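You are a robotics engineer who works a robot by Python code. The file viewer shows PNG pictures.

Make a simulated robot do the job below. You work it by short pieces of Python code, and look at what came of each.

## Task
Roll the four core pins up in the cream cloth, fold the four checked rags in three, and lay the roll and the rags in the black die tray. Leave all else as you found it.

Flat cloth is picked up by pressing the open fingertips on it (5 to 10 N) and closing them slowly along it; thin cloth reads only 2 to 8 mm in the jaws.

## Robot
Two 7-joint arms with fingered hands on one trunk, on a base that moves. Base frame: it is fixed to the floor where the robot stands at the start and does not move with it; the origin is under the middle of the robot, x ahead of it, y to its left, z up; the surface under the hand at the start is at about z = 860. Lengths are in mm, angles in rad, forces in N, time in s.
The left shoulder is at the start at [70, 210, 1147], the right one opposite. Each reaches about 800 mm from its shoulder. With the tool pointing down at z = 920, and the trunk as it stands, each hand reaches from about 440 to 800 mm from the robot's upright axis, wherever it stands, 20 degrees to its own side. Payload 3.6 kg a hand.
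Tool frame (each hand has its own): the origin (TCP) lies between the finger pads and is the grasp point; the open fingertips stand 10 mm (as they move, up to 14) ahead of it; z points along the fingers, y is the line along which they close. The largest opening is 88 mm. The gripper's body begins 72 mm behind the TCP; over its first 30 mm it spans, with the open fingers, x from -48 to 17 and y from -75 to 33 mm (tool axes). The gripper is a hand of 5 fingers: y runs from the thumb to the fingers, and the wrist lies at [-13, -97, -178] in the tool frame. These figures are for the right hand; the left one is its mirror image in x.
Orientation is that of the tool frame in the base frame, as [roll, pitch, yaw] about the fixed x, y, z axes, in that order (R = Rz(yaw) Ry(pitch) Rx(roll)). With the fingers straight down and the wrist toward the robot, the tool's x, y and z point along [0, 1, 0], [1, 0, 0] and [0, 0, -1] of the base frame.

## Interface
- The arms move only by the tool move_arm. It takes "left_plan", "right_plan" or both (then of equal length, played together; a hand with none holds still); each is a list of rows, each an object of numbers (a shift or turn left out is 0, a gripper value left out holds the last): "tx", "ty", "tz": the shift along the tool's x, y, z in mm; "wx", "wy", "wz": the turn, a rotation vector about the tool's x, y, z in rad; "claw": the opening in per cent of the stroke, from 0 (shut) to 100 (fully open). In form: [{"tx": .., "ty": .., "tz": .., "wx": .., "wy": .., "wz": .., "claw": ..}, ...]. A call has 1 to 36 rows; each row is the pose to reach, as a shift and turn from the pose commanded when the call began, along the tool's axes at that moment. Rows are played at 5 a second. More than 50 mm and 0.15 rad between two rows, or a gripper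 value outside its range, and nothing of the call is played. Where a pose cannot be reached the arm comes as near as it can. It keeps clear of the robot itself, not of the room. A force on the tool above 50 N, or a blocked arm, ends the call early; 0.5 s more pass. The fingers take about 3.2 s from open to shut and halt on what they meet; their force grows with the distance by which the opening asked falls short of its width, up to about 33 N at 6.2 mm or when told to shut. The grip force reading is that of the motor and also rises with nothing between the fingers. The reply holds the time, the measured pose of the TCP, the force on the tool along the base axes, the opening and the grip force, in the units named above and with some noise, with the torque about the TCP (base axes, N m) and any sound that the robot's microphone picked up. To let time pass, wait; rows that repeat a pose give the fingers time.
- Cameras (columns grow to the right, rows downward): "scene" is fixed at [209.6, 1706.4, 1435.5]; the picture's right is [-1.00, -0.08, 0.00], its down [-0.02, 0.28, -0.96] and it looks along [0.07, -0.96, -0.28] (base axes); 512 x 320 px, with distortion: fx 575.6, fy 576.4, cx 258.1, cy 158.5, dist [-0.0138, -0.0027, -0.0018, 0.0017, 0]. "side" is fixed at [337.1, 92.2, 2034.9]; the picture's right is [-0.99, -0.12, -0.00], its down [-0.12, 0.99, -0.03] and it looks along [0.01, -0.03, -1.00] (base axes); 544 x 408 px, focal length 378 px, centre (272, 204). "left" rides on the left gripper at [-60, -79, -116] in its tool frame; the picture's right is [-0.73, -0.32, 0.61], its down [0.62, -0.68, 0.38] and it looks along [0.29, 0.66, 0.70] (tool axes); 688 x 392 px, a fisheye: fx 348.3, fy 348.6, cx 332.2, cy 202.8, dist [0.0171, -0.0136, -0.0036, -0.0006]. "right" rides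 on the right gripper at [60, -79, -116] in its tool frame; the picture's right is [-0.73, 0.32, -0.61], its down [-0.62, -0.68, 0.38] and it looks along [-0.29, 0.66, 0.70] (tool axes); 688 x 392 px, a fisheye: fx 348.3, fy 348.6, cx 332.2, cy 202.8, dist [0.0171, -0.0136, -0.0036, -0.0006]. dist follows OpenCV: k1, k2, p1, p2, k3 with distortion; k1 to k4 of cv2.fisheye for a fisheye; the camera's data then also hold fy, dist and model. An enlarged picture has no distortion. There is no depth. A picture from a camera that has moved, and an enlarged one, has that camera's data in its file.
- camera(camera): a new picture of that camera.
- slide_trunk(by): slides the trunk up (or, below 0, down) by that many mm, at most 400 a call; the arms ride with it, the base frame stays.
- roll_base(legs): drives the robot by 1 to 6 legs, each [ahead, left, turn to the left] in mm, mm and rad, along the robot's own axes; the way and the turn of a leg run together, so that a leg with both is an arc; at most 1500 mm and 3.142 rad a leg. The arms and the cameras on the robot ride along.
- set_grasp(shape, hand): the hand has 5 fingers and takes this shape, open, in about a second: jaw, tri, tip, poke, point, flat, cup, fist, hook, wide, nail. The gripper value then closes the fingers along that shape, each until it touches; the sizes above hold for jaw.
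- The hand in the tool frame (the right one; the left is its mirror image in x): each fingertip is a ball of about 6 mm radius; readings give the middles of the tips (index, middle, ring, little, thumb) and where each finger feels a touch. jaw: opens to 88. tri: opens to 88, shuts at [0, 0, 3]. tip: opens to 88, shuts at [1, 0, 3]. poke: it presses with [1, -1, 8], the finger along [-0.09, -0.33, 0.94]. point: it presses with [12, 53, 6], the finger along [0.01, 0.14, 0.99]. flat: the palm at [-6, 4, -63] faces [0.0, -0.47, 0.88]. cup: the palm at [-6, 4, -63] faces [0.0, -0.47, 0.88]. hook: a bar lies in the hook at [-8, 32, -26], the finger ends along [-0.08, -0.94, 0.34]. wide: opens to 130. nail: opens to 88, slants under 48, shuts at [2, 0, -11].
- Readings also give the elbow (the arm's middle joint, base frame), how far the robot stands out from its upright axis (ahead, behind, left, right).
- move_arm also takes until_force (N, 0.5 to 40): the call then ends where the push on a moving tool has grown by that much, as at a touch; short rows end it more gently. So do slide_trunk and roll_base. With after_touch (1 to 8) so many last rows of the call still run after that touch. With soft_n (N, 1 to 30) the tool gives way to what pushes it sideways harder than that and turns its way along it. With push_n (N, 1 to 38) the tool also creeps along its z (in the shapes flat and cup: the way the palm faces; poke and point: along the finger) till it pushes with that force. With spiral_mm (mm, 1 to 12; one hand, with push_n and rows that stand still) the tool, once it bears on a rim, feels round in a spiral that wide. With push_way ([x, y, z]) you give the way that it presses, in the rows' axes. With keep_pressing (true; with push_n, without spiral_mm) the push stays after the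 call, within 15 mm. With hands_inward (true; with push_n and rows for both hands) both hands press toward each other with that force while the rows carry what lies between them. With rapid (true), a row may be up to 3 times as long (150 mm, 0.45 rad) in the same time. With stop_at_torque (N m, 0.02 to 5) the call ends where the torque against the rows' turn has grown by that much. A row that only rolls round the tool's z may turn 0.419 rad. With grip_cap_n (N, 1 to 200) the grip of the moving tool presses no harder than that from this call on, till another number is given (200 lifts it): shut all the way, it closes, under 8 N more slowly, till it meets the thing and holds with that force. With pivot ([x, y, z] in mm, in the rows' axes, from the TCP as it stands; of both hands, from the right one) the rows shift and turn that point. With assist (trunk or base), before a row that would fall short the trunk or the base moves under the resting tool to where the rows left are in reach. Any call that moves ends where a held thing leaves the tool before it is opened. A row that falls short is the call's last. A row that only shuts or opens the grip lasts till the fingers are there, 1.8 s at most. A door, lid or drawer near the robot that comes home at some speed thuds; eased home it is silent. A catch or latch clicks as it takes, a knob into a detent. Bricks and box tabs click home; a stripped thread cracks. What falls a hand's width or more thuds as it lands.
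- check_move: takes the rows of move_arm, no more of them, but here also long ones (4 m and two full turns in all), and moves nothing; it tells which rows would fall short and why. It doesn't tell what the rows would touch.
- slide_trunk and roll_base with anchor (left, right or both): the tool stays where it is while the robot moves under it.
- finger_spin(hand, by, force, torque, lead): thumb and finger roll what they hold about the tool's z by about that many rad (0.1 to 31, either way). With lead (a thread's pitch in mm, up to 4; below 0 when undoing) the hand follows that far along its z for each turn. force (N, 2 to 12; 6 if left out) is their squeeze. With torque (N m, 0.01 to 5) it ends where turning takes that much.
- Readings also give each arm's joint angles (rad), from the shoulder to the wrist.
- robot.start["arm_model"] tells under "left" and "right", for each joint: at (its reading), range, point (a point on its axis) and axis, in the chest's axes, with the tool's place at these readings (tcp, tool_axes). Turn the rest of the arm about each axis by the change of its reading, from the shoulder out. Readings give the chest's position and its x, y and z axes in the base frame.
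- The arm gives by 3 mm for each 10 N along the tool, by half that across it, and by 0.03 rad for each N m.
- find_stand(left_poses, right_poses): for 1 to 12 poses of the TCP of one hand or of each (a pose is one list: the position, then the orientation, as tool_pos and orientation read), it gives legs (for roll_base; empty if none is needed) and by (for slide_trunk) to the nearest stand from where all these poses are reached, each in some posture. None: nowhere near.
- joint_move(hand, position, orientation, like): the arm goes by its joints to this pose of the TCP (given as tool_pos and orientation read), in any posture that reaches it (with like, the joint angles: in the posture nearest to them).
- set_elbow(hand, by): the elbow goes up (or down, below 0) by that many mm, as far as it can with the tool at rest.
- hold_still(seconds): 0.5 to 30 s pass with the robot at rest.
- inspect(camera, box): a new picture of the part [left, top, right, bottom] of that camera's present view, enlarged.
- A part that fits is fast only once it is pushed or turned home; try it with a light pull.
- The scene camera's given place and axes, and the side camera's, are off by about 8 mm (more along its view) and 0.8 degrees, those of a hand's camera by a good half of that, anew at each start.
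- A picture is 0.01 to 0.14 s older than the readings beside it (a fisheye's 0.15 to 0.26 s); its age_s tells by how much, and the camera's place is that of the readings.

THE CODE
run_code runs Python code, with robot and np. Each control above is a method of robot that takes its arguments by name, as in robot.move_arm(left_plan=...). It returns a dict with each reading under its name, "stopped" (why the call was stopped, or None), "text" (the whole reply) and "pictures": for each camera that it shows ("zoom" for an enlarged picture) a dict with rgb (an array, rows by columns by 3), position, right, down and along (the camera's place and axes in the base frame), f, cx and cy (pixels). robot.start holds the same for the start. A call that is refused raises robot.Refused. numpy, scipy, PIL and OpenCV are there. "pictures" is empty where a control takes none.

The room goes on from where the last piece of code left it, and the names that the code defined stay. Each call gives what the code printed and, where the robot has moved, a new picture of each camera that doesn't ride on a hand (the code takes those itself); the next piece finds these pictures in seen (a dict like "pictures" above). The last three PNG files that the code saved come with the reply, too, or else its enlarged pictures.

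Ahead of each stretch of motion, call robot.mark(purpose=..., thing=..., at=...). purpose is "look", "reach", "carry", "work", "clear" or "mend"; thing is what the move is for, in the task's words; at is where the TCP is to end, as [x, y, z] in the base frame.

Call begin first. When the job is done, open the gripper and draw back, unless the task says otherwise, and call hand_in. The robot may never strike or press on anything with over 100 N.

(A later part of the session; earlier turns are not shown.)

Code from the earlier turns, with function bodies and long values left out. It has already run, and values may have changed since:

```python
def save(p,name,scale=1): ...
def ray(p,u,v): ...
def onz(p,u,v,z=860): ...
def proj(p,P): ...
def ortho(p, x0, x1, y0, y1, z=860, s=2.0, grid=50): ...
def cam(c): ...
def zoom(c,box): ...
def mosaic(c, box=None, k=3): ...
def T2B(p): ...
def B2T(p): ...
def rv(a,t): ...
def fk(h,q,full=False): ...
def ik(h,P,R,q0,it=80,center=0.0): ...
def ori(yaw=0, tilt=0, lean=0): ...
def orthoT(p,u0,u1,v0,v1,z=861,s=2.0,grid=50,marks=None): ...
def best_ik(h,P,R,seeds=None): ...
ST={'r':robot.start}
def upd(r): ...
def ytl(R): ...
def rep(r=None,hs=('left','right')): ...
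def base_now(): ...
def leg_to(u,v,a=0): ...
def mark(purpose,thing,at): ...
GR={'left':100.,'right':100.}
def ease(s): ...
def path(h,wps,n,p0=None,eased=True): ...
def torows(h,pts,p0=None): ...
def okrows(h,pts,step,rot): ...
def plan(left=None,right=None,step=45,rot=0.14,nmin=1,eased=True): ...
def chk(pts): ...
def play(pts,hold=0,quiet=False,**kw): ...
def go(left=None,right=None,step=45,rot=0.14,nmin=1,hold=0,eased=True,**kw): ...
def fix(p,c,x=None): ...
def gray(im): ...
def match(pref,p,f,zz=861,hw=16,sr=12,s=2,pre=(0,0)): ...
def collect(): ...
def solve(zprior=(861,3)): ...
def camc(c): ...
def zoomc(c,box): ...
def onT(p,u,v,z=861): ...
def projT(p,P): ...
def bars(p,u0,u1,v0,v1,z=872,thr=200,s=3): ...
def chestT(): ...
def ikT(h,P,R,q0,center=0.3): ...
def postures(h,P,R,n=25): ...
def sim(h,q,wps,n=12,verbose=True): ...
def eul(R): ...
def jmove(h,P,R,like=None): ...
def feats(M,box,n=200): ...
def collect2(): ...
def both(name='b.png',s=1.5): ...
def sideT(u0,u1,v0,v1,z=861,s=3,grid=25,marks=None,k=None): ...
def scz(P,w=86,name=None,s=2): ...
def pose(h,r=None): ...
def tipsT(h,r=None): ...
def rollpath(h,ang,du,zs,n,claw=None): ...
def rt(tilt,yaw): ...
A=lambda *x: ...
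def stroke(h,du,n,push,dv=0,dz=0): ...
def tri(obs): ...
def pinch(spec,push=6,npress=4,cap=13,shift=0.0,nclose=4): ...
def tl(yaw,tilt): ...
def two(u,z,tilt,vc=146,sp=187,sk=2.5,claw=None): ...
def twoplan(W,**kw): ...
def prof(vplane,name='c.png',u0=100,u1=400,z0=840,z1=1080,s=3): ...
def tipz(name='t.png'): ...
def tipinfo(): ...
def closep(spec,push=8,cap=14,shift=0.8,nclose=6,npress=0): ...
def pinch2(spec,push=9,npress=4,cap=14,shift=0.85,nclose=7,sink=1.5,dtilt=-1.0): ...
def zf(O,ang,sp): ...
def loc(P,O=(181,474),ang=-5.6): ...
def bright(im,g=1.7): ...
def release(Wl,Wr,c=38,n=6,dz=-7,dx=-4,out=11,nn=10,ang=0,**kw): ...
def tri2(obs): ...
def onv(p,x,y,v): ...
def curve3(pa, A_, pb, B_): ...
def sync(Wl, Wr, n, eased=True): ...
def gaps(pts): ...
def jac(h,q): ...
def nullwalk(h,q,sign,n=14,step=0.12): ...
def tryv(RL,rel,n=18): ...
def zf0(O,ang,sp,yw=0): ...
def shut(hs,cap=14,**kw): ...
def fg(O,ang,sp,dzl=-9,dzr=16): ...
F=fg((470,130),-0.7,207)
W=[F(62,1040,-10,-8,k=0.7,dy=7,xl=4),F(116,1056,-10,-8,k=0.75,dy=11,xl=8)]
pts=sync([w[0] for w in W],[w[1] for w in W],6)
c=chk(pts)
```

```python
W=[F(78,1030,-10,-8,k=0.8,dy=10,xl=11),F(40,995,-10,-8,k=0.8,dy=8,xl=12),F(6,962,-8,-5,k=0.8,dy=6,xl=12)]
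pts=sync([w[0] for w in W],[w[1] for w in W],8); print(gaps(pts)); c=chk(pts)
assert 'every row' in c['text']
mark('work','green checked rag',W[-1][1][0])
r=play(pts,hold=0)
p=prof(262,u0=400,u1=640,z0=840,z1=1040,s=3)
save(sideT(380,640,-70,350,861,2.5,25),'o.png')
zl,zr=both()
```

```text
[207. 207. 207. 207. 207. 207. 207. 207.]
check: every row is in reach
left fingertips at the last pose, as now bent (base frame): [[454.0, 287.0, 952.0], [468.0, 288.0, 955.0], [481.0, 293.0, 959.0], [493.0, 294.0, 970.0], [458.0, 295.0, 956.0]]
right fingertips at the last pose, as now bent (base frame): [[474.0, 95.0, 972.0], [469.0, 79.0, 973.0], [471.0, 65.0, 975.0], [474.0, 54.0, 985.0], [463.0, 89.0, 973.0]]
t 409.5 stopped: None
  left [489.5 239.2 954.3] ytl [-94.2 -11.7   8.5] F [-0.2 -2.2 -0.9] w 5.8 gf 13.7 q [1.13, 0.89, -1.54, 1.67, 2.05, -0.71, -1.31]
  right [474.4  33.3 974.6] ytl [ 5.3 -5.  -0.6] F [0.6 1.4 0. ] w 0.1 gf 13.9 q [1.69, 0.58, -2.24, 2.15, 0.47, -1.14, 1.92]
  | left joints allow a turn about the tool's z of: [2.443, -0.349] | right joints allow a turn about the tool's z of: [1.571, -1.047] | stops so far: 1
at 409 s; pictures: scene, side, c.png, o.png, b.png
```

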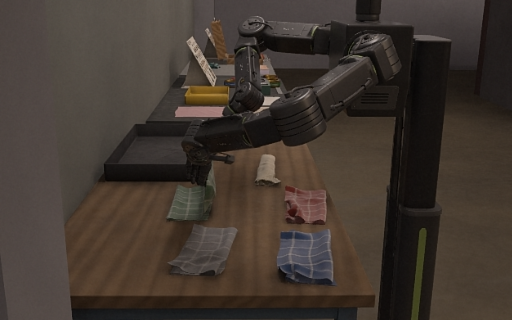

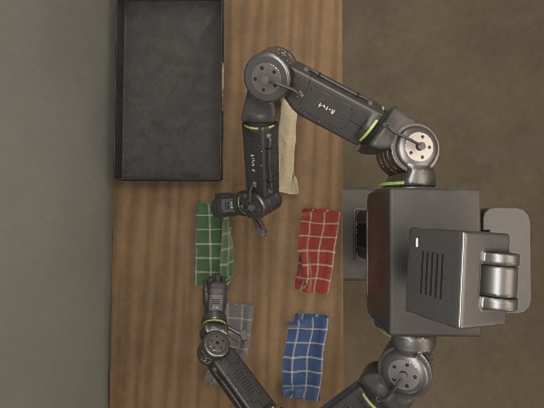

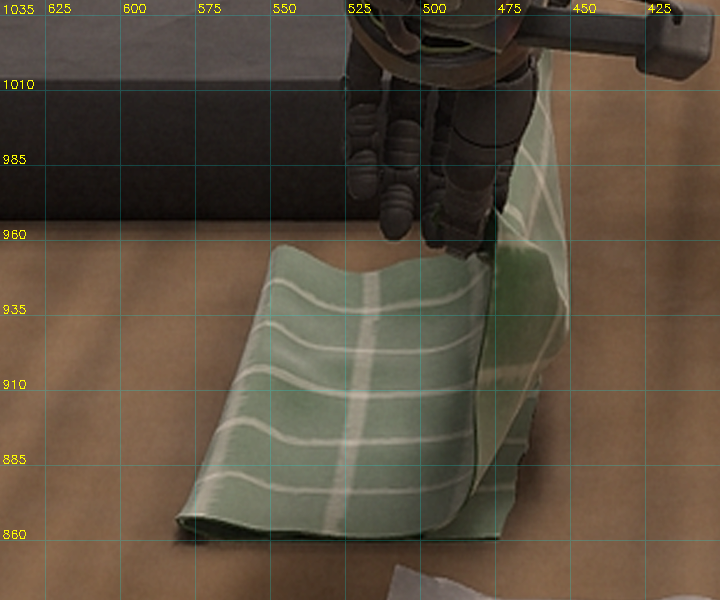

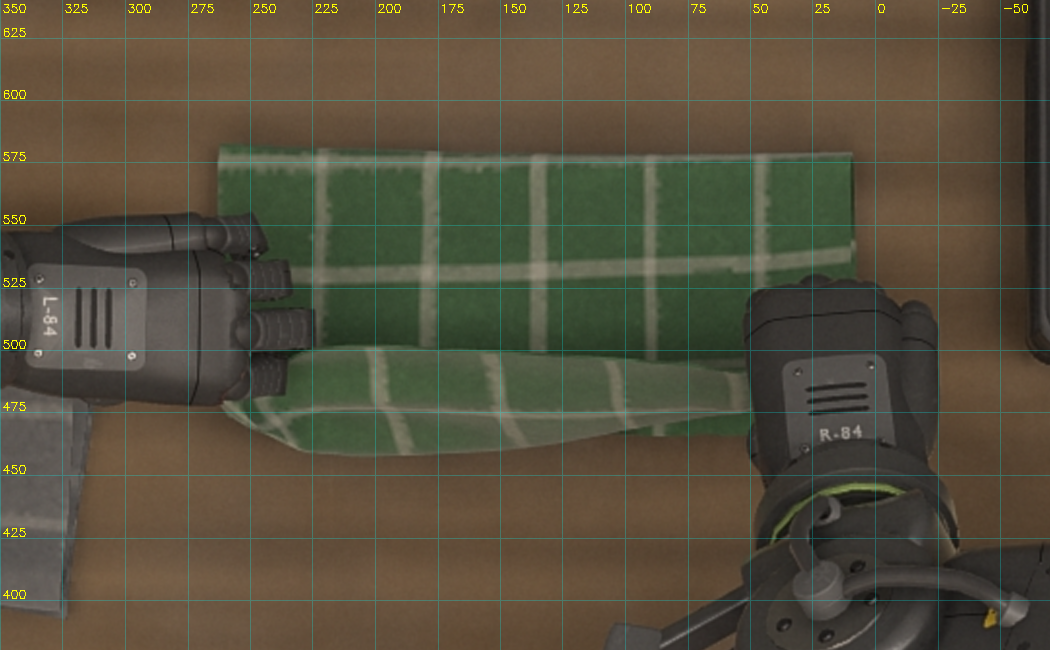

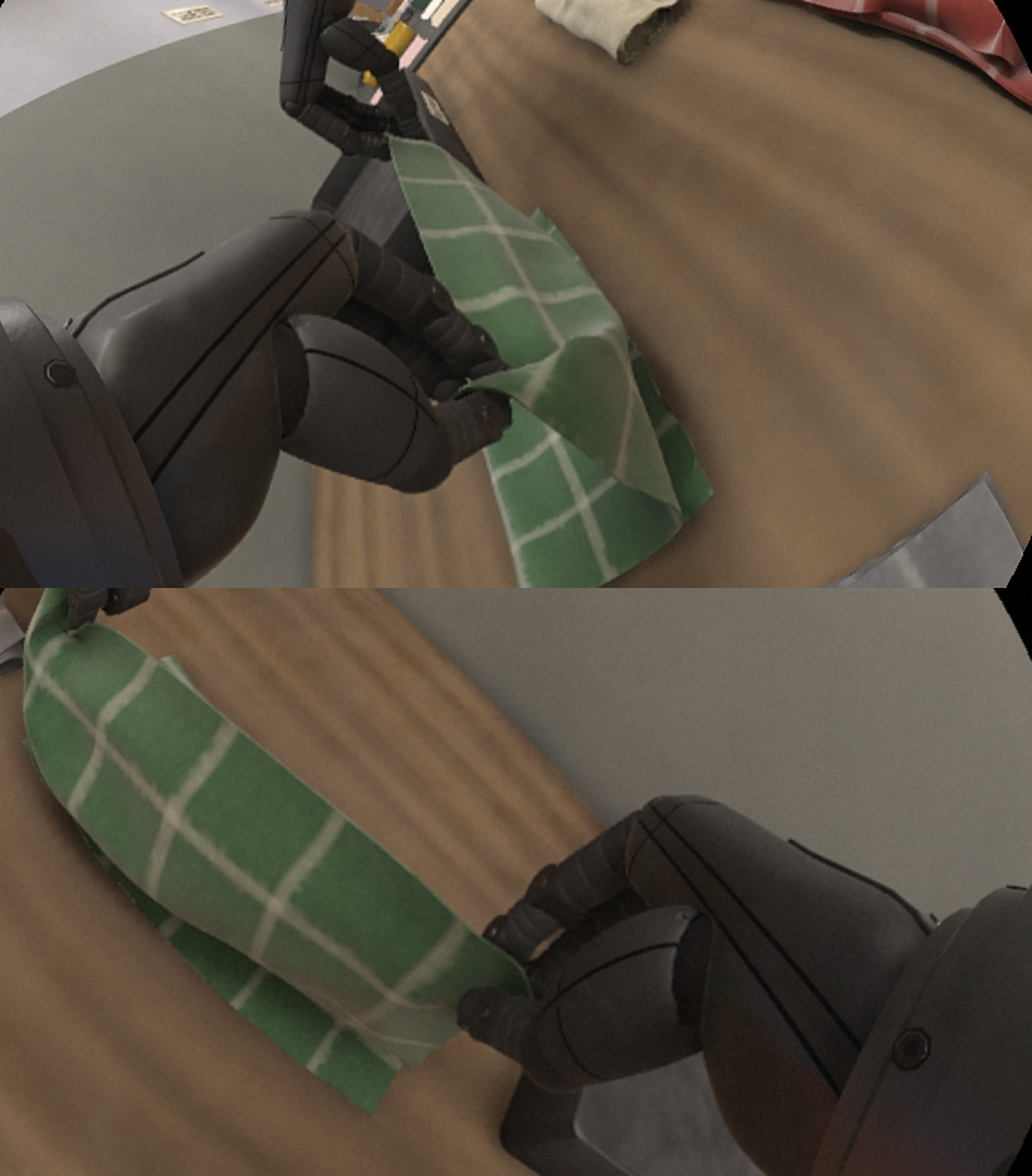

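```python
W=[F(-8,945,-3,2,k=0.8,dy=5,xl=12),F(8,924,2,12,k=0.7,dy=3,xl=11),F(42,903,5,23,k=0.45,dy=0,xl=9,own=-8,zl=2),F(87,881,0,36,own=-2,k=0,dy=-2,xl=8,zl=6)]
pts=sync([w[0] for w in W],[w[1] for w in W],11); print(gaps(pts)); c=chk(pts)
assert 'every row' in c['text']
mark('work','green checked rag',W[-1][1][0])
r=play(pts,hold=1)
p=prof(262,u0=420,u1=640,z0=840,z1=1000,s=4)
save(sideT(380,640,-70,350,861,2.5,25),'o.png')
zl,zr=both()
```

```text
[207. 207. 207. 207. 207. 207. 207. 207. 207. 207. 207.]
check: every row is in reach
left fingertips at the last pose, as now bent (base frame): [[531.0, 287.0, 884.0], [545.0, 288.0, 885.0], [558.0, 293.0, 887.0], [572.0, 292.0, 897.0], [535.0, 294.0, 888.0]]
right fingertips at the last pose, as now bent (base frame): [[552.0, 95.0, 875.0], [549.0, 79.0, 879.0], [552.0, 65.0, 881.0], [562.0, 54.0, 887.0], [545.0, 89.0, 883.0]]
t 412.3 stopped: None
  left [566.3 230.  886.8] ytl [-92.9  -1.7  -0.2] F [-0.1 -1.  -0.2] w 5.8 gf 14.3 q [1.16, 0.48, -1.59, 0.99, 2.09, -0.96, -1.41]
  right [556.5  23.3 880.5] ytl [ 6.7 35.8  4.3] F [-0.3  2.1 -0.2] w 0.0 gf 13.9 q [1.38, 0.28, -2.0, 0.98, 1.72, -1.01, 0.61]
  | left joints allow a turn about the tool's z of: [0.524, -0.524] | right joints allow a turn about the tool's z of: [0.873, -0.873] | stops so far: 1
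at 412 s; pictures: scene, side, c.png, o.png, b.png
```

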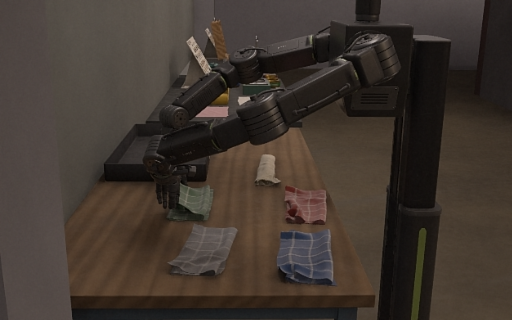

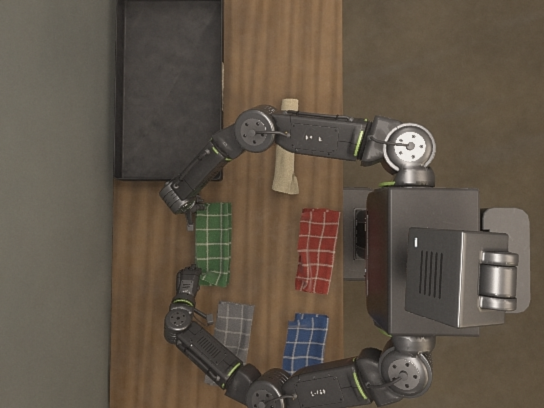

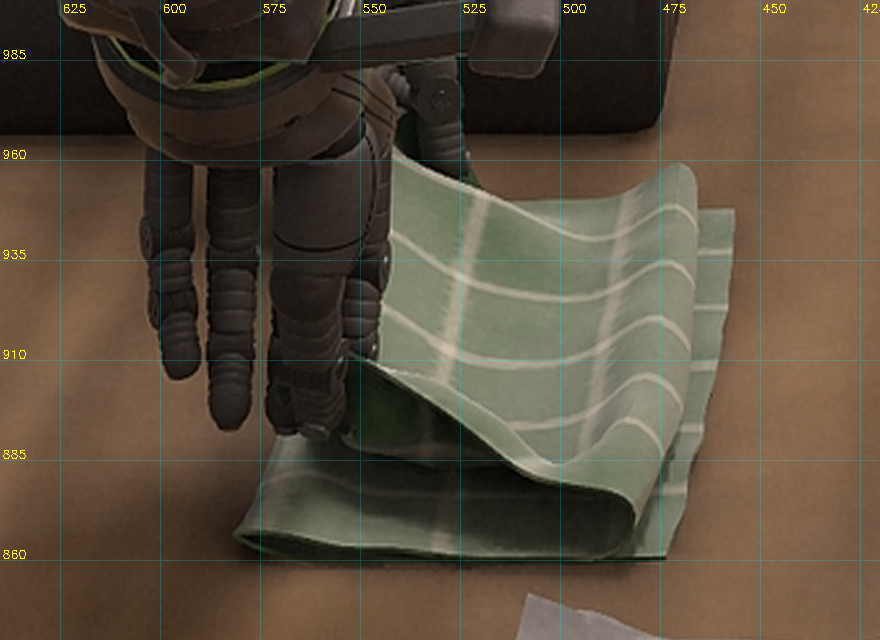

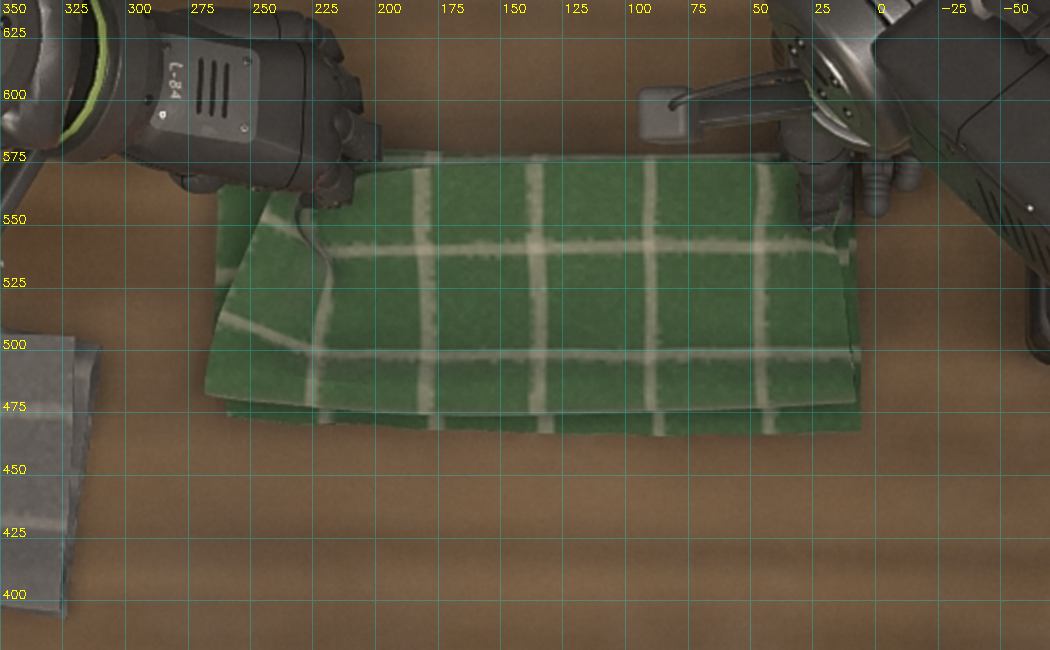

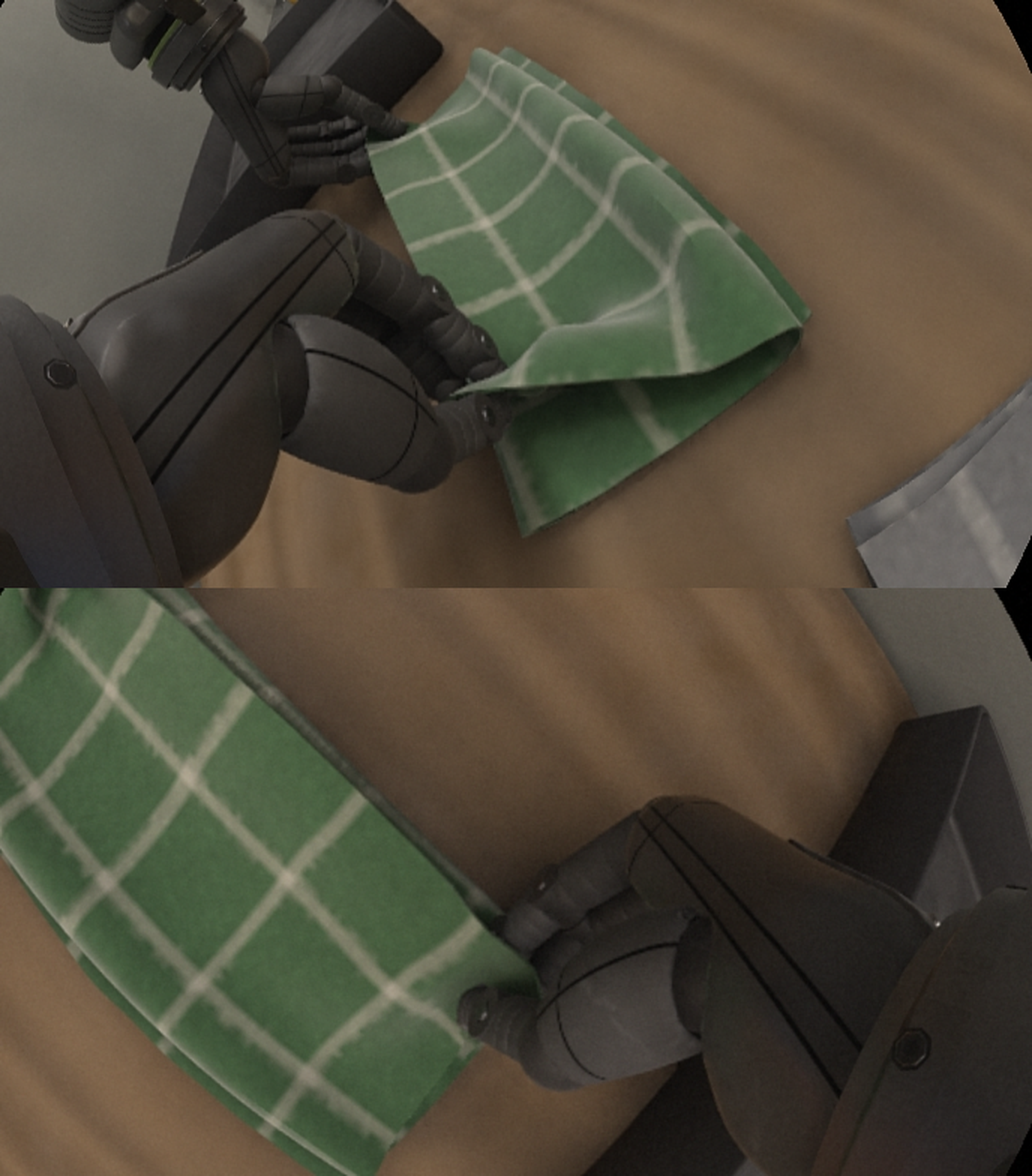

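```python
print(ST['r']['text'])
S=camc('scene')
for n,(x,y) in dict(col_front=(386,200),col_front_low=(381,290),chest_front_bot=(346,114),chest_bot_back=(408,114)).items():
    print(n,np.round(onv(S,x,y,130+60)),np.round(onv(S,x,y,130+150)))
z=zoomc('scene',[300,0,512,320]); save(bright(z['rgb'],1.8),'s.png',2)
save(sideT(450,850,-690,-30,917.5,2,25),'o.png')
```

```text
time_s: 412.3
left_tool_pos: [535.7, 294.4, 886.8]
left_orientation: [3.112, 0.003, 0.066]
left_wrist_force: [0.0, -1.0, -0.2]
left_ft_torque: [-0.02, 0.0, 0.03]
left_grip_width: 5.8
left_finger_force: 14.3
left_shape: jaw
left_fingertips: [[-6.4, 6.5, 3.5], [9.5, 7.3, 2.4], [22.4, 3.5, -0.3], [36.4, 4.9, -9.9], [-0.1, 0.2, -1.4]]
left_joint angles: [1.157, 0.476, -1.587, 0.991, 2.089, -0.963, -1.41]
left_elbow: [283.0, 488.0, 1175.0]
right_tool_pos: [550.0, 87.9, 880.5]
right_orientation: [-2.515, -0.061, 1.761]
right_wrist_force: [-0.5, 2.1, -0.2]
right_ft_torque: [-0.08, -0.04, 0.0]
right_grip_width: 0.0
right_finger_force: 13.9
right_shape: jaw
right_fingertips: [[6.6, 6.7, 3.1], [-8.4, -0.7, 3.6], [-22.9, -1.7, 0.4], [-34.6, 0.4, -10.5], [2.1, -3.6, 0.9]]
right_joint angles: [1.375, 0.281, -1.997, 0.983, 1.724, -1.012, 0.611]
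right_elbow: [380.0, -101.0, 1220.0]
left joints allow a turn about the tool's z of: [0.524, -0.524]
right joints allow a turn about the tool's z of: [0.873, -0.873]
trunk travel left (down, up): [-826.0, 114.0]
robot x, y, heading: [-9.4, 129.6, 0.11]
stands out: [630.0, 270.0, 390.0, 350.0]
chest position: [-6.6, 129.6, 1290.4]
chest axes: [[0.9942, 0.1079, -0.0035], [-0.1079, 0.9942, -0.0002], [0.0035, 0.0006, 1.0]]
stops so far: 1
col_front [-15. 190. 891.] [ 10. 280. 924.]
col_front_low [-22. 190. 615.] [  4. 280. 665.]
chest_front_bot [ 109.  190. 1131.] [ 127.  280. 1149.]
chest_bot_back [ -55.  190. 1132.] [ -28.  280. 1150.]
at 412 s; pictures: s.png, o.png
```

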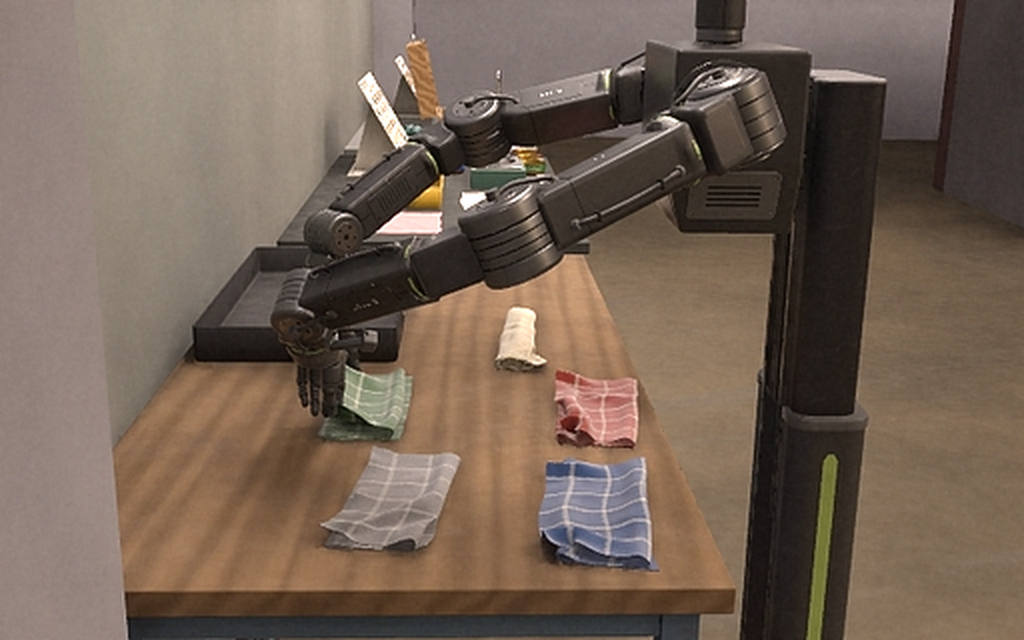

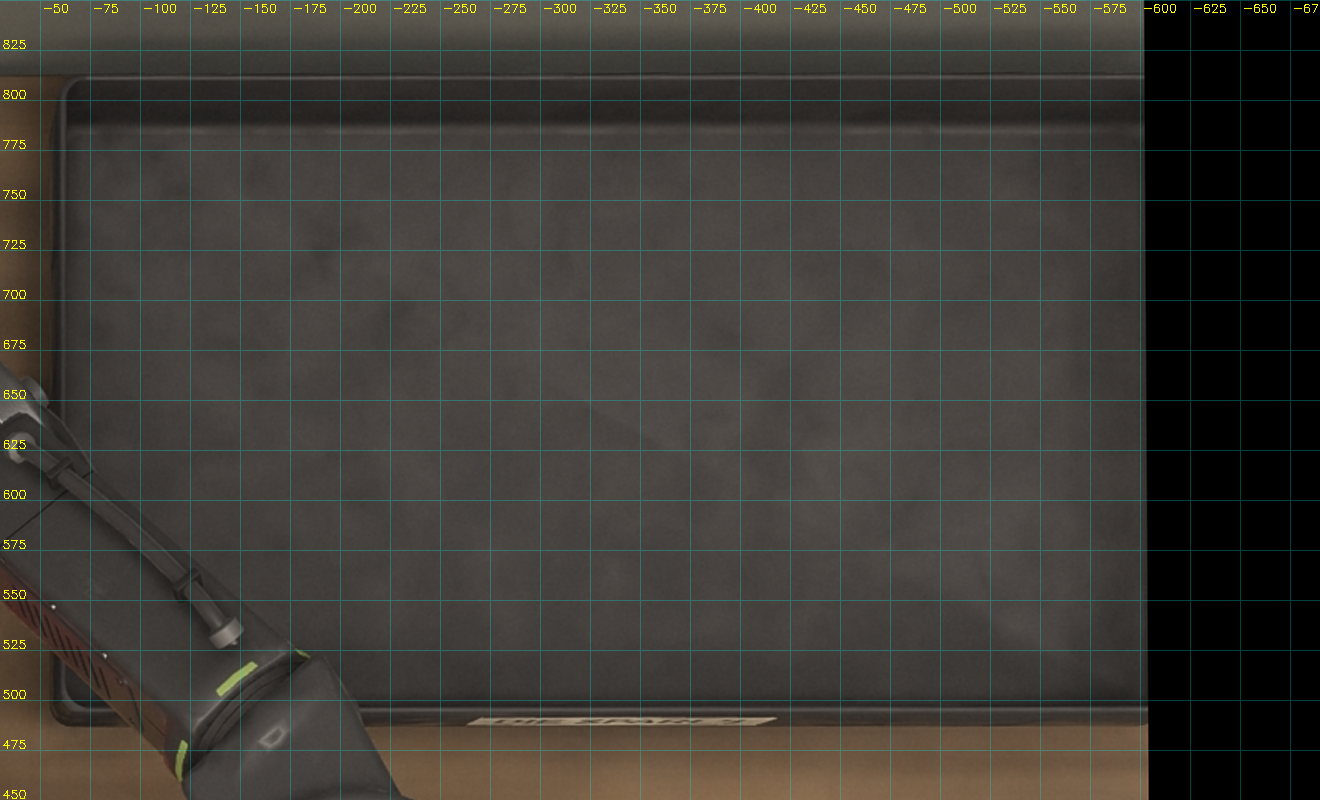

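```python
def simH(h,base,zc,wps,q=None,n=5,verbose=False):
    c=A(base[0]+2.8,base[1],zc); Ac=rv([0,0,1],np.radians(base[2] if len(base)>2 else 0))
    q=np.array(ST['r'][h+'_joint angles']) if q is None else q
    p,R=fk(h,q); p=c+Ac@p; R=Ac@R; out=[]
    for i,w in enumerate(wps):
        pts=path(h,[(w[0],w[1],None)],n if i else 12,p0=(p,R),eased=False); me=0; mm=9
        for P,Rn,_ in pts:
            q,ep,er,mg=ik(h,Ac.T@(P-c),Ac.T@Rn,q,center=0.1); me=max(me,ep+300*er); mm=min(mm,mg)
        if i==0: me,mm=ep+300*er,mg
        p,R=np.array(w[0],float),w[1]; out.append((round(me,1),round(float(mm),2),round(float(q[3]),2)))
        if verbose: print('   ',p,[round(float(x),2) for x in q])
    return out
def two(u,vc,z,tilt,sp=176,yw=0): return {'left':(A(u,vc+sp/2,z),rt(tilt,-yw)),'right':(A(u,vc-sp/2,z),rt(tilt,yw))}
for zc in (1290,1230,1180,1130):
  for bu in (6,50):
    for name,vc,bv in (('L',-205,-205),('R',-500,-350)):
        Ws=[two(600,vc,1000,-10),two(785,vc,980,-20),two(785,vc,920,-20),two(742,vc,886,-10),two(742,vc,874,-3)]
        print(zc,bu,name,[ (h[0],simH(h,(bu,bv),zc,[w[h] for w in Ws])[1:]) for h in ('left','right')])
```

```text
1290 6 L [('l', [(np.float64(0.0), 0.3, 0.49), (np.float64(73.6), 0.0, 0.34), (np.float64(36.4), 0.0, 0.19), (np.float64(57.5), 0.04, 0.19)]), ('r', [(np.float64(0.0), 0.38, 0.49), (np.float64(76.3), 0.0, 0.34), (np.float64(38.7), 0.0, 0.19), (np.float64(52.5), 0.04, 0.47)])]
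1290 6 R [('l', [(np.float64(2214.0), 0.0, 0.03), (np.float64(1994.2), 0.0, 0.03), (np.float64(2136.4), 0.0, 0.03), (np.float64(2145.0), 0.0, 0.03)]), ('r', [(np.float64(0.0), 0.58, 0.65), (np.float64(6.4), 0.16, 0.19), (np.float64(3.0), 0.16, 0.49), (np.float64(32.9), 0.05, 0.08)])]
1290 50 L [('l', [(np.float64(0.0), 0.21, 1.0), (np.float64(0.0), 0.58, 0.78), (np.float64(0.0), 0.6, 0.9), (np.float64(0.0), 0.55, 0.71)]), ('r', [(np.float64(0.0), 0.3, 0.99), (np.float64(0.0), 0.58, 0.78), (np.float64(0.0), 0.6, 0.9), (np.float64(0.0), 0.54, 0.71)])]
1290 50 R [('l', [(np.float64(0.4), 0.05, 0.19), (np.float64(170.8), 0.0, 0.03), (np.float64(45.9), 0.0, 0.1), (np.float64(281.2), 0.0, 0.19)]), ('r', [(np.float64(0.0), 0.51, 1.07), (np.float64(0.0), 0.84, 0.88), (np.float64(0.0), 0.83, 0.98), (np.float64(0.0), 0.78, 0.82)])]
1230 6 L [('l', [(np.float64(0.0), 0.29, 0.73), (np.float64(0.0), 0.45, 0.49), (np.float64(0.0), 0.48, 0.71), (np.float64(0.0), 0.31, 0.34)]), ('r', [(np.float64(0.0), 0.36, 0.73), (np.float64(0.0), 0.45, 0.49), (np.float64(0.0), 0.48, 0.71), (np.float64(0.0), 0.3, 0.34)])]
1230 6 R [('l', [(np.float64(48.3), 0.06, 0.26), (np.float64(2094.4), 0.0, 0.03), (np.float64(1969.0), 0.0, 0.03), (np.float64(2033.6), 0.0, 0.03)]), ('r', [(np.float64(0.0), 0.51, 0.83), (np.float64(0.0), 0.61, 0.65), (np.float64(0.0), 0.66, 0.82), (np.float64(0.0), 0.53, 0.57)])]
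1230 50 L [('l', [(np.float64(0.0), 0.22, 1.12), (np.float64(0.0), 0.6, 1.0), (np.float64(0.0), 0.53, 1.1), (np.float64(0.0), 0.53, 0.95)]), ('r', [(np.float64(0.0), 0.3, 1.12), (np.float64(0.0), 0.61, 0.99), (np.float64(0.0), 0.53, 1.1), (np.float64(0.0), 0.53, 0.95)])]
1230 50 R [('l', [(np.float64(0.0), 0.23, 0.63), (np.float64(0.4), 0.05, 0.19), (np.float64(0.0), 0.13, 0.59), (np.float64(7.0), 0.0, 0.09)]), ('r', [(np.float64(0.0), 0.45, 1.19), (np.float64(0.0), 0.77, 1.07), (np.float64(0.0), 0.7, 1.17), (np.float64(0.0), 0.64, 1.03)])]
1180 6 L [('l', [(np.float64(0.0), 0.3, 0.82), (np.float64(0.0), 0.55, 0.7), (np.float64(0.0), 0.57, 0.87), (np.float64(0.0), 0.52, 0.64)]), ('r', [(np.float64(0.0), 0.36, 0.82), (np.float64(0.0), 0.55, 0.7), (np.float64(0.0), 0.57, 0.87), (np.float64(0.0), 0.52, 0.64)])]
1180 6 R [('l', [(np.float64(67.2), 0.07, 0.58), (np.float64(249.0), 0.0, 0.03), (np.float64(160.3), 0.0, 0.16), (np.float64(225.7), 0.0, 0.18)]), ('r', [(np.float64(0.0), 0.47, 0.91), (np.float64(0.0), 0.78, 0.81), (np.float64(0.0), 0.69, 0.96), (np.float64(0.0), 0.62, 0.76)])]
1180 50 L [('l', [(np.float64(0.0), 0.25, 1.19), (np.float64(0.0), 0.56, 1.11), (np.float64(0.0), 0.46, 1.21), (np.float64(0.0), 0.46, 1.07)]), ('r', [(np.float64(0.0), 0.31, 1.18), (np.float64(0.0), 0.56, 1.11), (np.float64(0.0), 0.46, 1.21), (np.float64(0.0), 0.46, 1.07)])]
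1180 50 R [('l', [(np.float64(0.0), 0.27, 0.74), (np.float64(0.0), 0.24, 0.6), (np.float64(0.0), 0.26, 0.78), (np.float64(0.0), 0.2, 0.53)]), ('r', [(np.float64(0.0), 0.41, 1.25), (np.float64(0.0), 0.71, 1.18), (np.float64(0.0), 0.62, 1.27), (np.float64(0.0), 0.56, 1.14)])]
1130 6 L [('l', [(np.float64(0.0), 0.31, 0.86), (np.float64(0.0), 0.6, 0.81), (np.float64(0.0), 0.5, 0.96), (np.float64(0.0), 0.48, 0.77)]), ('r', [(np.float64(0.0), 0.36, 0.86), (np.float64(0.0), 0.6, 0.81), (np.float64(0.0), 0.5, 0.96), (np.float64(0.0), 0.48, 0.76)])]
1130 6 R [('l', [(np.float64(23.4), 0.05, 0.17), (np.float64(53.1), 0.0, 0.38), (np.float64(55.6), 0.0, 0.12), (np.float64(217.3), 0.0, 0.03)]), ('r', [(np.float64(0.0), 0.43, 0.95), (np.float64(0.0), 0.74, 0.9), (np.float64(0.0), 0.61, 1.04), (np.float64(0.0), 0.54, 0.86)])]
1130 50 L [('l', [(np.float64(0.0), 0.27, 1.21), (np.float64(0.0), 0.52, 1.18), (np.float64(0.0), 0.42, 1.28), (np.float64(0.0), 0.42, 1.15)]), ('r', [(np.float64(0.0), 0.32, 1.21), (np.float64(0.0), 0.52, 1.17), (np.float64(0.0), 0.42, 1.28), (np.float64(0.0), 0.42, 1.15)])]
1130 50 R [('l', [(np.float64(0.0), 0.29, 0.78), (np.float64(0.0), 0.29, 0.73), (np.float64(0.0), 0.31, 0.88), (np.float64(0.0), 0.27, 0.68)]), ('r', [(np.float64(0.0), 0.38, 1.28), (np.float64(0.0), 0.66, 1.24), (np.float64(0.0), 0.55, 1.34), (np.float64(0.0), 0.5, 1.22)])]
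at 412 s; pictures: none, as the robot has not moved
```

```python
HL=(A(508,135+88,915),ori(-3,-1),45); HR=(A(508,135-88,915),ori(3,-1),45)
nn=14
# left: thumb sweeps the corner outward
p,R=pose('left'); y=R[:,1].copy(); y[2]=0; y/=np.linalg.norm(y); n=6
L=[(p+A(-3,0,-8)*min(1,k/2)-y*11*max(0,k-1)/(n-1),R,38*k/n) for k in range(1,n+1)]
GR['left']=38; L+=path('left',[(L[-1][0]+A(3,0,24),R,38),(A(545,236,925),ori(-60,-1),42),HL],nn,p0=(L[-1][0],R)); GR['left']=0
# right: lift the thumb, slide the fingers out from under the edge
p,R=pose('right'); y=R[:,1]
Rr=[(p-y*8*k/3,R,20*k/3) for k in (1,2,3)]; q_=Rr[-1][0]
Rr+=[(q_+A(10,-1,0),R,20),(q_+A(22,-3,1),R,20),(q_+A(34,-4,8),R,20)]
GR['right']=20; Rr+=path('right',[(q_+A(38,-2,30),rt(28,6),22),(A(550,40,928),rt(12,4),36),HR],nn,p0=(Rr[-1][0],R)); GR['right']=0
pts={'left':L,'right':Rr}; print(gaps(pts),okrows('left',L,48,0.148),okrows('right',Rr,48,0.148)); c=chk(pts)
sim('left',np.array(ST['r']['left_joint angles']),[L[8],L[12],L[16],L[-1]],n=5)
```

```text
[207. 210. 212. 215. 220. 224. 223. 223. 222. 220. 216. 210. 203. 196. 191. 187. 183. 180. 178. 176.] True True
check: every row is in reach
left fingertips at the last pose, as now bent (base frame): [[485.0, 276.0, 912.0], [485.0, 290.0, 913.0], [480.0, 304.0, 915.0], [481.0, 317.0, 925.0], [478.0, 281.0, 916.0]]
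right fingertips at the last pose, as now bent (base frame): [[505.0, 113.0, 913.0], [499.0, 98.0, 912.0], [500.0, 83.0, 915.0], [504.0, 71.0, 925.0], [495.0, 107.0, 914.0]]
   [562.5 240.1 916.4] [-81.4  -1.4  -0.2] [1.1, 0.61, -1.43, 1.23, 1.84, -0.9, -1.05] err 0.0 margin 0.46
   [538.5 234.1 924.9] [-50.  -1.   0.] [1.06, 0.76, -1.46, 1.65, 1.13, -0.69, 0.07] err 0.0 margin 0.60
   [518.  227.1 921.2] [-18.6  -1.    0. ] [0.92, 0.73, -1.39, 1.86, 0.5, -1.03, 0.98] err 0.0 margin 0.39
   [508. 223. 915.] [-3. -1.  0.] [1.04, 0.67, -1.58, 1.89, 0.4, -1.21, 1.41] err 0.0 margin 0.20
at 412 s; pictures: scene, side
```

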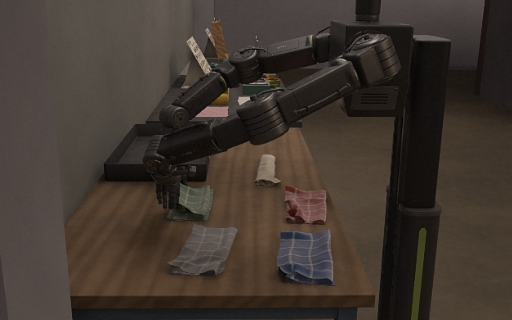

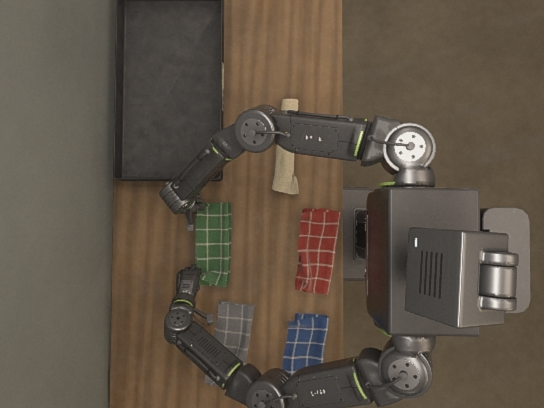

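```python
mark('clear','green checked rag',Rr[9][0])
r=play({'left':L[:10],'right':Rr[:10]})
p=prof(262,u0=420,u1=640,z0=840,z1=1000,s=4)
save(sideT(380,640,-70,350,861,2.5,25),'o.png')
zl,zr=both()
```

```text
t 415.5 stopped: None
  left [556.5 238.7 921.3] ytl [-74.5  -1.4  -0.2] F [-0.2  0.1 -0.5] w 34.6 gf 0.0 q [1.27, 0.67, -1.72, 1.37, 1.94, -0.67, -0.88]
  right [587.6  20.6 916.8] ytl [ 6.7 27.2  3.1] F [ 0.5  0.8 -0.5] w 19.5 gf 0.1 q [1.48, 0.32, -2.03, 1.09, 1.65, -0.93, 0.69]
  | left joints allow a turn about the tool's z of: [0.873, -0.175] | right joints allow a turn about the tool's z of: [1.047, -0.873] | stops so far: 1
at 416 s; pictures: scene, side, c.png, o.png, b.png
```

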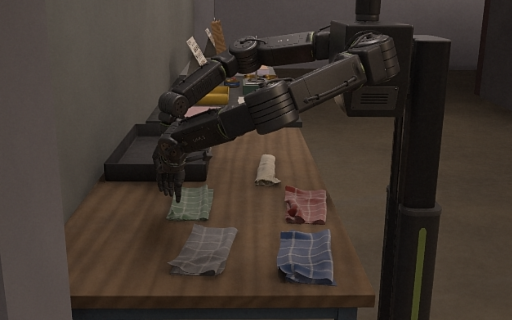

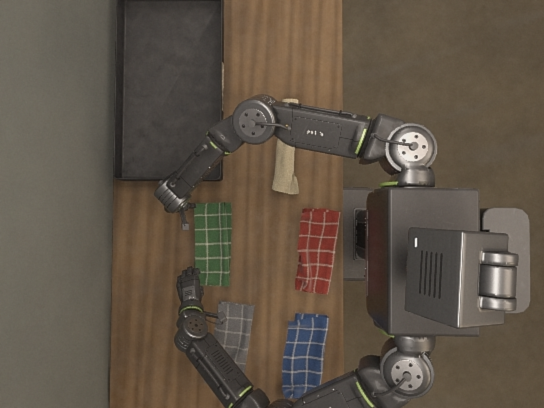

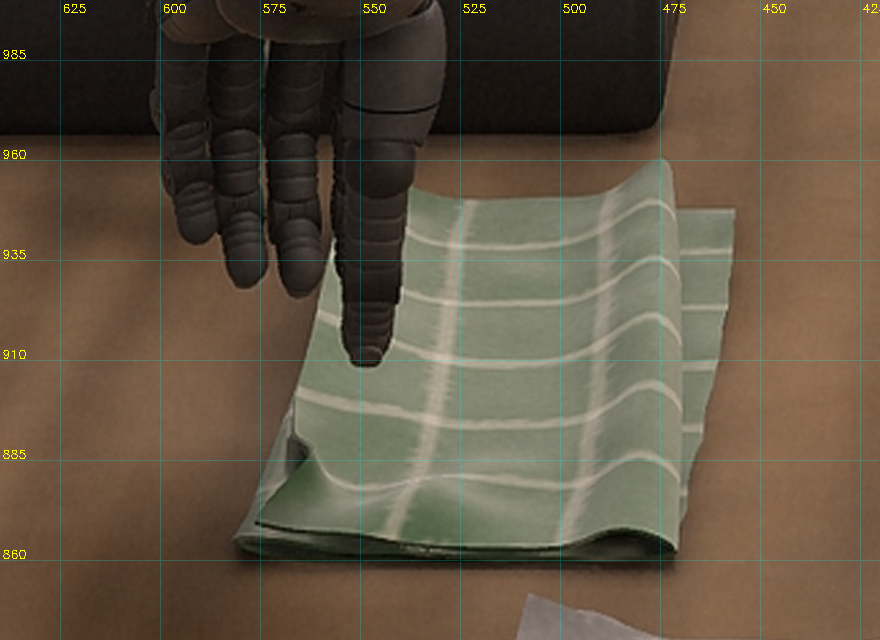

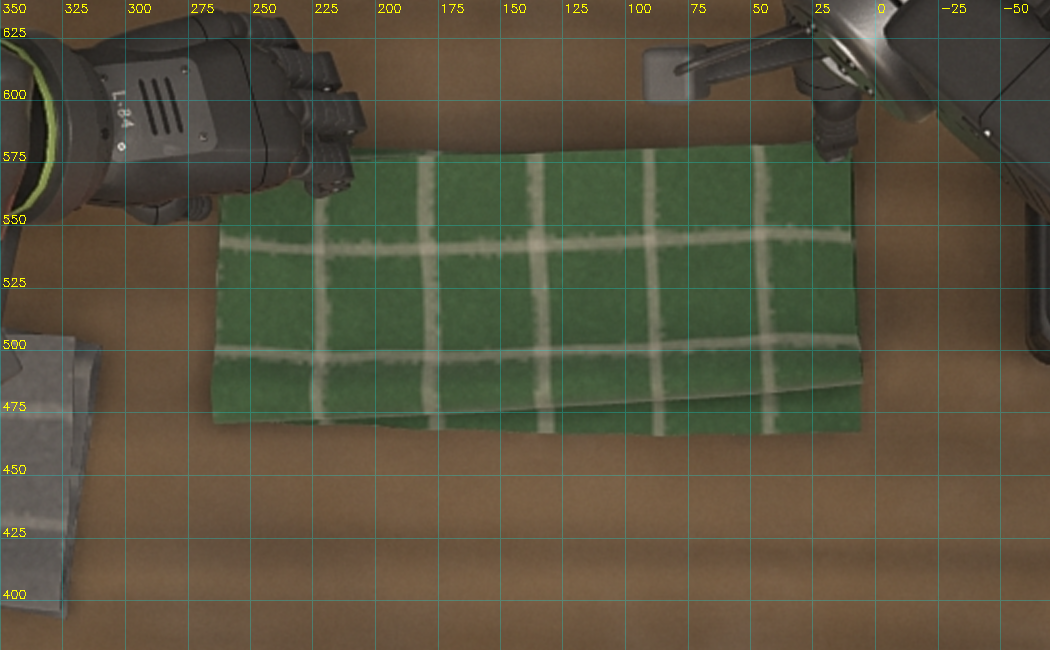

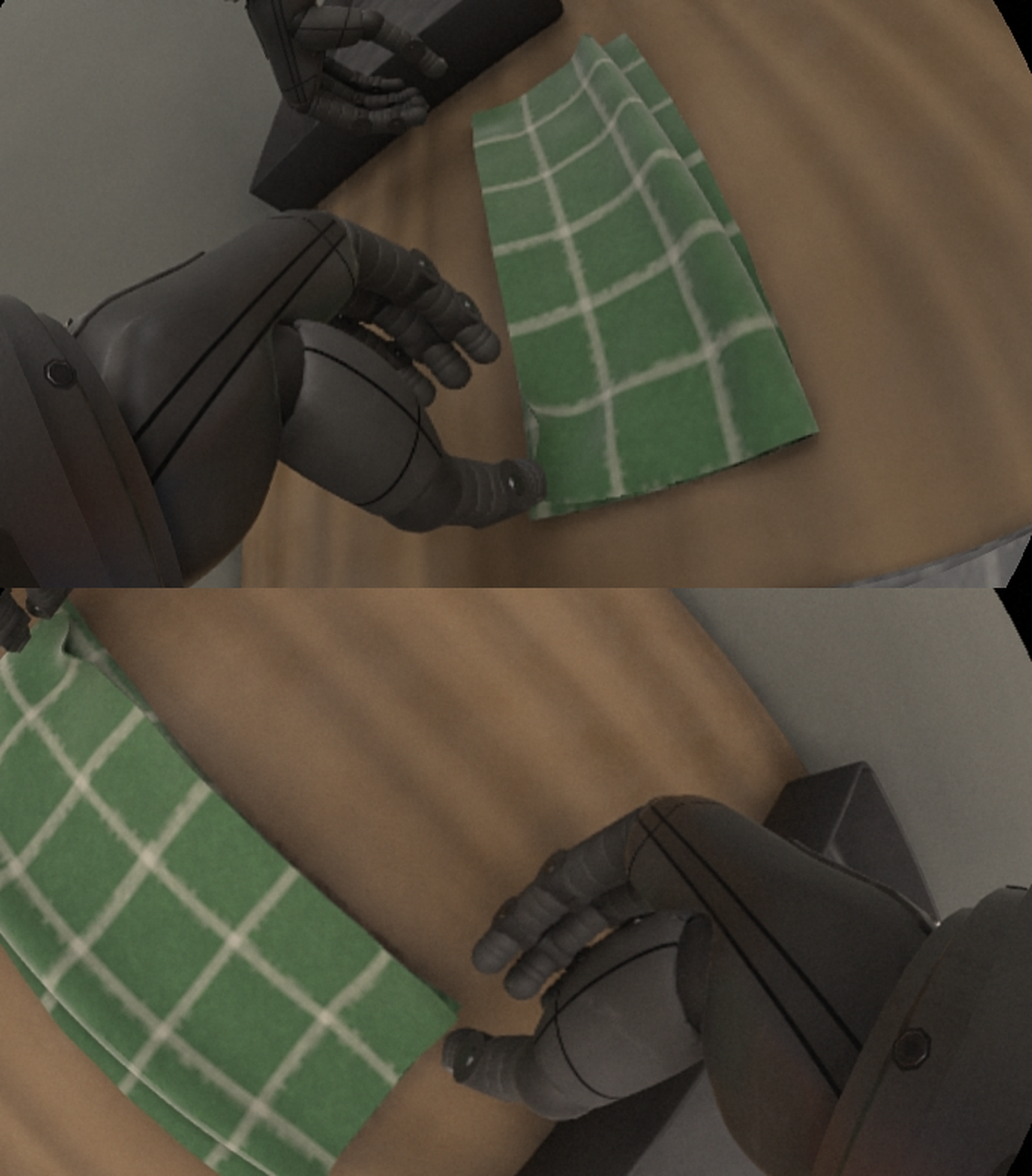

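```python
PLg=A(539,221,873); PRg=A(540,47,873); RL=ori(-1,-1); RR=ori(1,-1)
pts=plan(left=[(A(545,228,922),ori(-35,-1),46),(PLg+A(0,0,30),ori(-6,-1),50),(PLg,RL,50)],right=[(A(560,36,922),rt(10,4),38),(PRg+A(0,0,30),RR,50),(PRg,RR,50)],nmin=12)
print(len(pts['left']),gaps(pts)); c=chk(pts); assert 'every row' in c['text']
mark('reach','green checked rag',PRg)
r=play(pts,hold=1)
zl,zr=tipz()
p=prof(262,u0=420,u1=640,z0=840,z1=1000,s=4)
print(np.round(tipsT('left')),np.round(tipsT('right')))
```

```text
12 [218. 214. 210. 205. 199. 194. 187. 181. 176. 174. 174. 174.]
check: every row is in reach
left fingertips at the last pose, as now bent (base frame): [[534.0, 280.0, 871.0], [533.0, 294.0, 871.0], [531.0, 308.0, 874.0], [531.0, 321.0, 884.0], [486.0, 280.0, 870.0]]
right fingertips at the last pose, as now bent (base frame): [[546.0, 117.0, 870.0], [547.0, 103.0, 870.0], [550.0, 89.0, 873.0], [553.0, 77.0, 883.0], [515.0, 108.0, 870.0]]
t 419.3 stopped: None
  left [539.5 220.7 873.6] ytl [-0.7 -0.9 -0.1] F [-0.2 -0.4 -0.1] w 43.6 gf 0.0 q [1.08, 0.57, -1.7, 1.67, 0.39, -1.08, 1.49]
  right [539.8  47.3 872.8] ytl [ 1.  -1.3 -0.1] F [ 0.1 -0.1  1.4] w 43.4 gf 0.1 q [1.43, 0.4, -2.19, 1.64, 0.5, -0.94, 1.85]
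  | left joints allow a turn about the tool's z of: [0.873, -1.745] | right joints allow a turn about the tool's z of: [1.745, -2.443] | stops so far: 1
[[566. 215. 871.]
 [568. 230. 871.]
 [568. 244. 874.]
 [570. 257. 883.]
 [511. 221. 870.]] [[568.  54. 870.]
 [567.  38. 870.]
 [568.  25. 874.]
 [571.  11. 883.]
 [511.  47. 870.]]
at 419 s; pictures: scene, side, t.png, c.png
```

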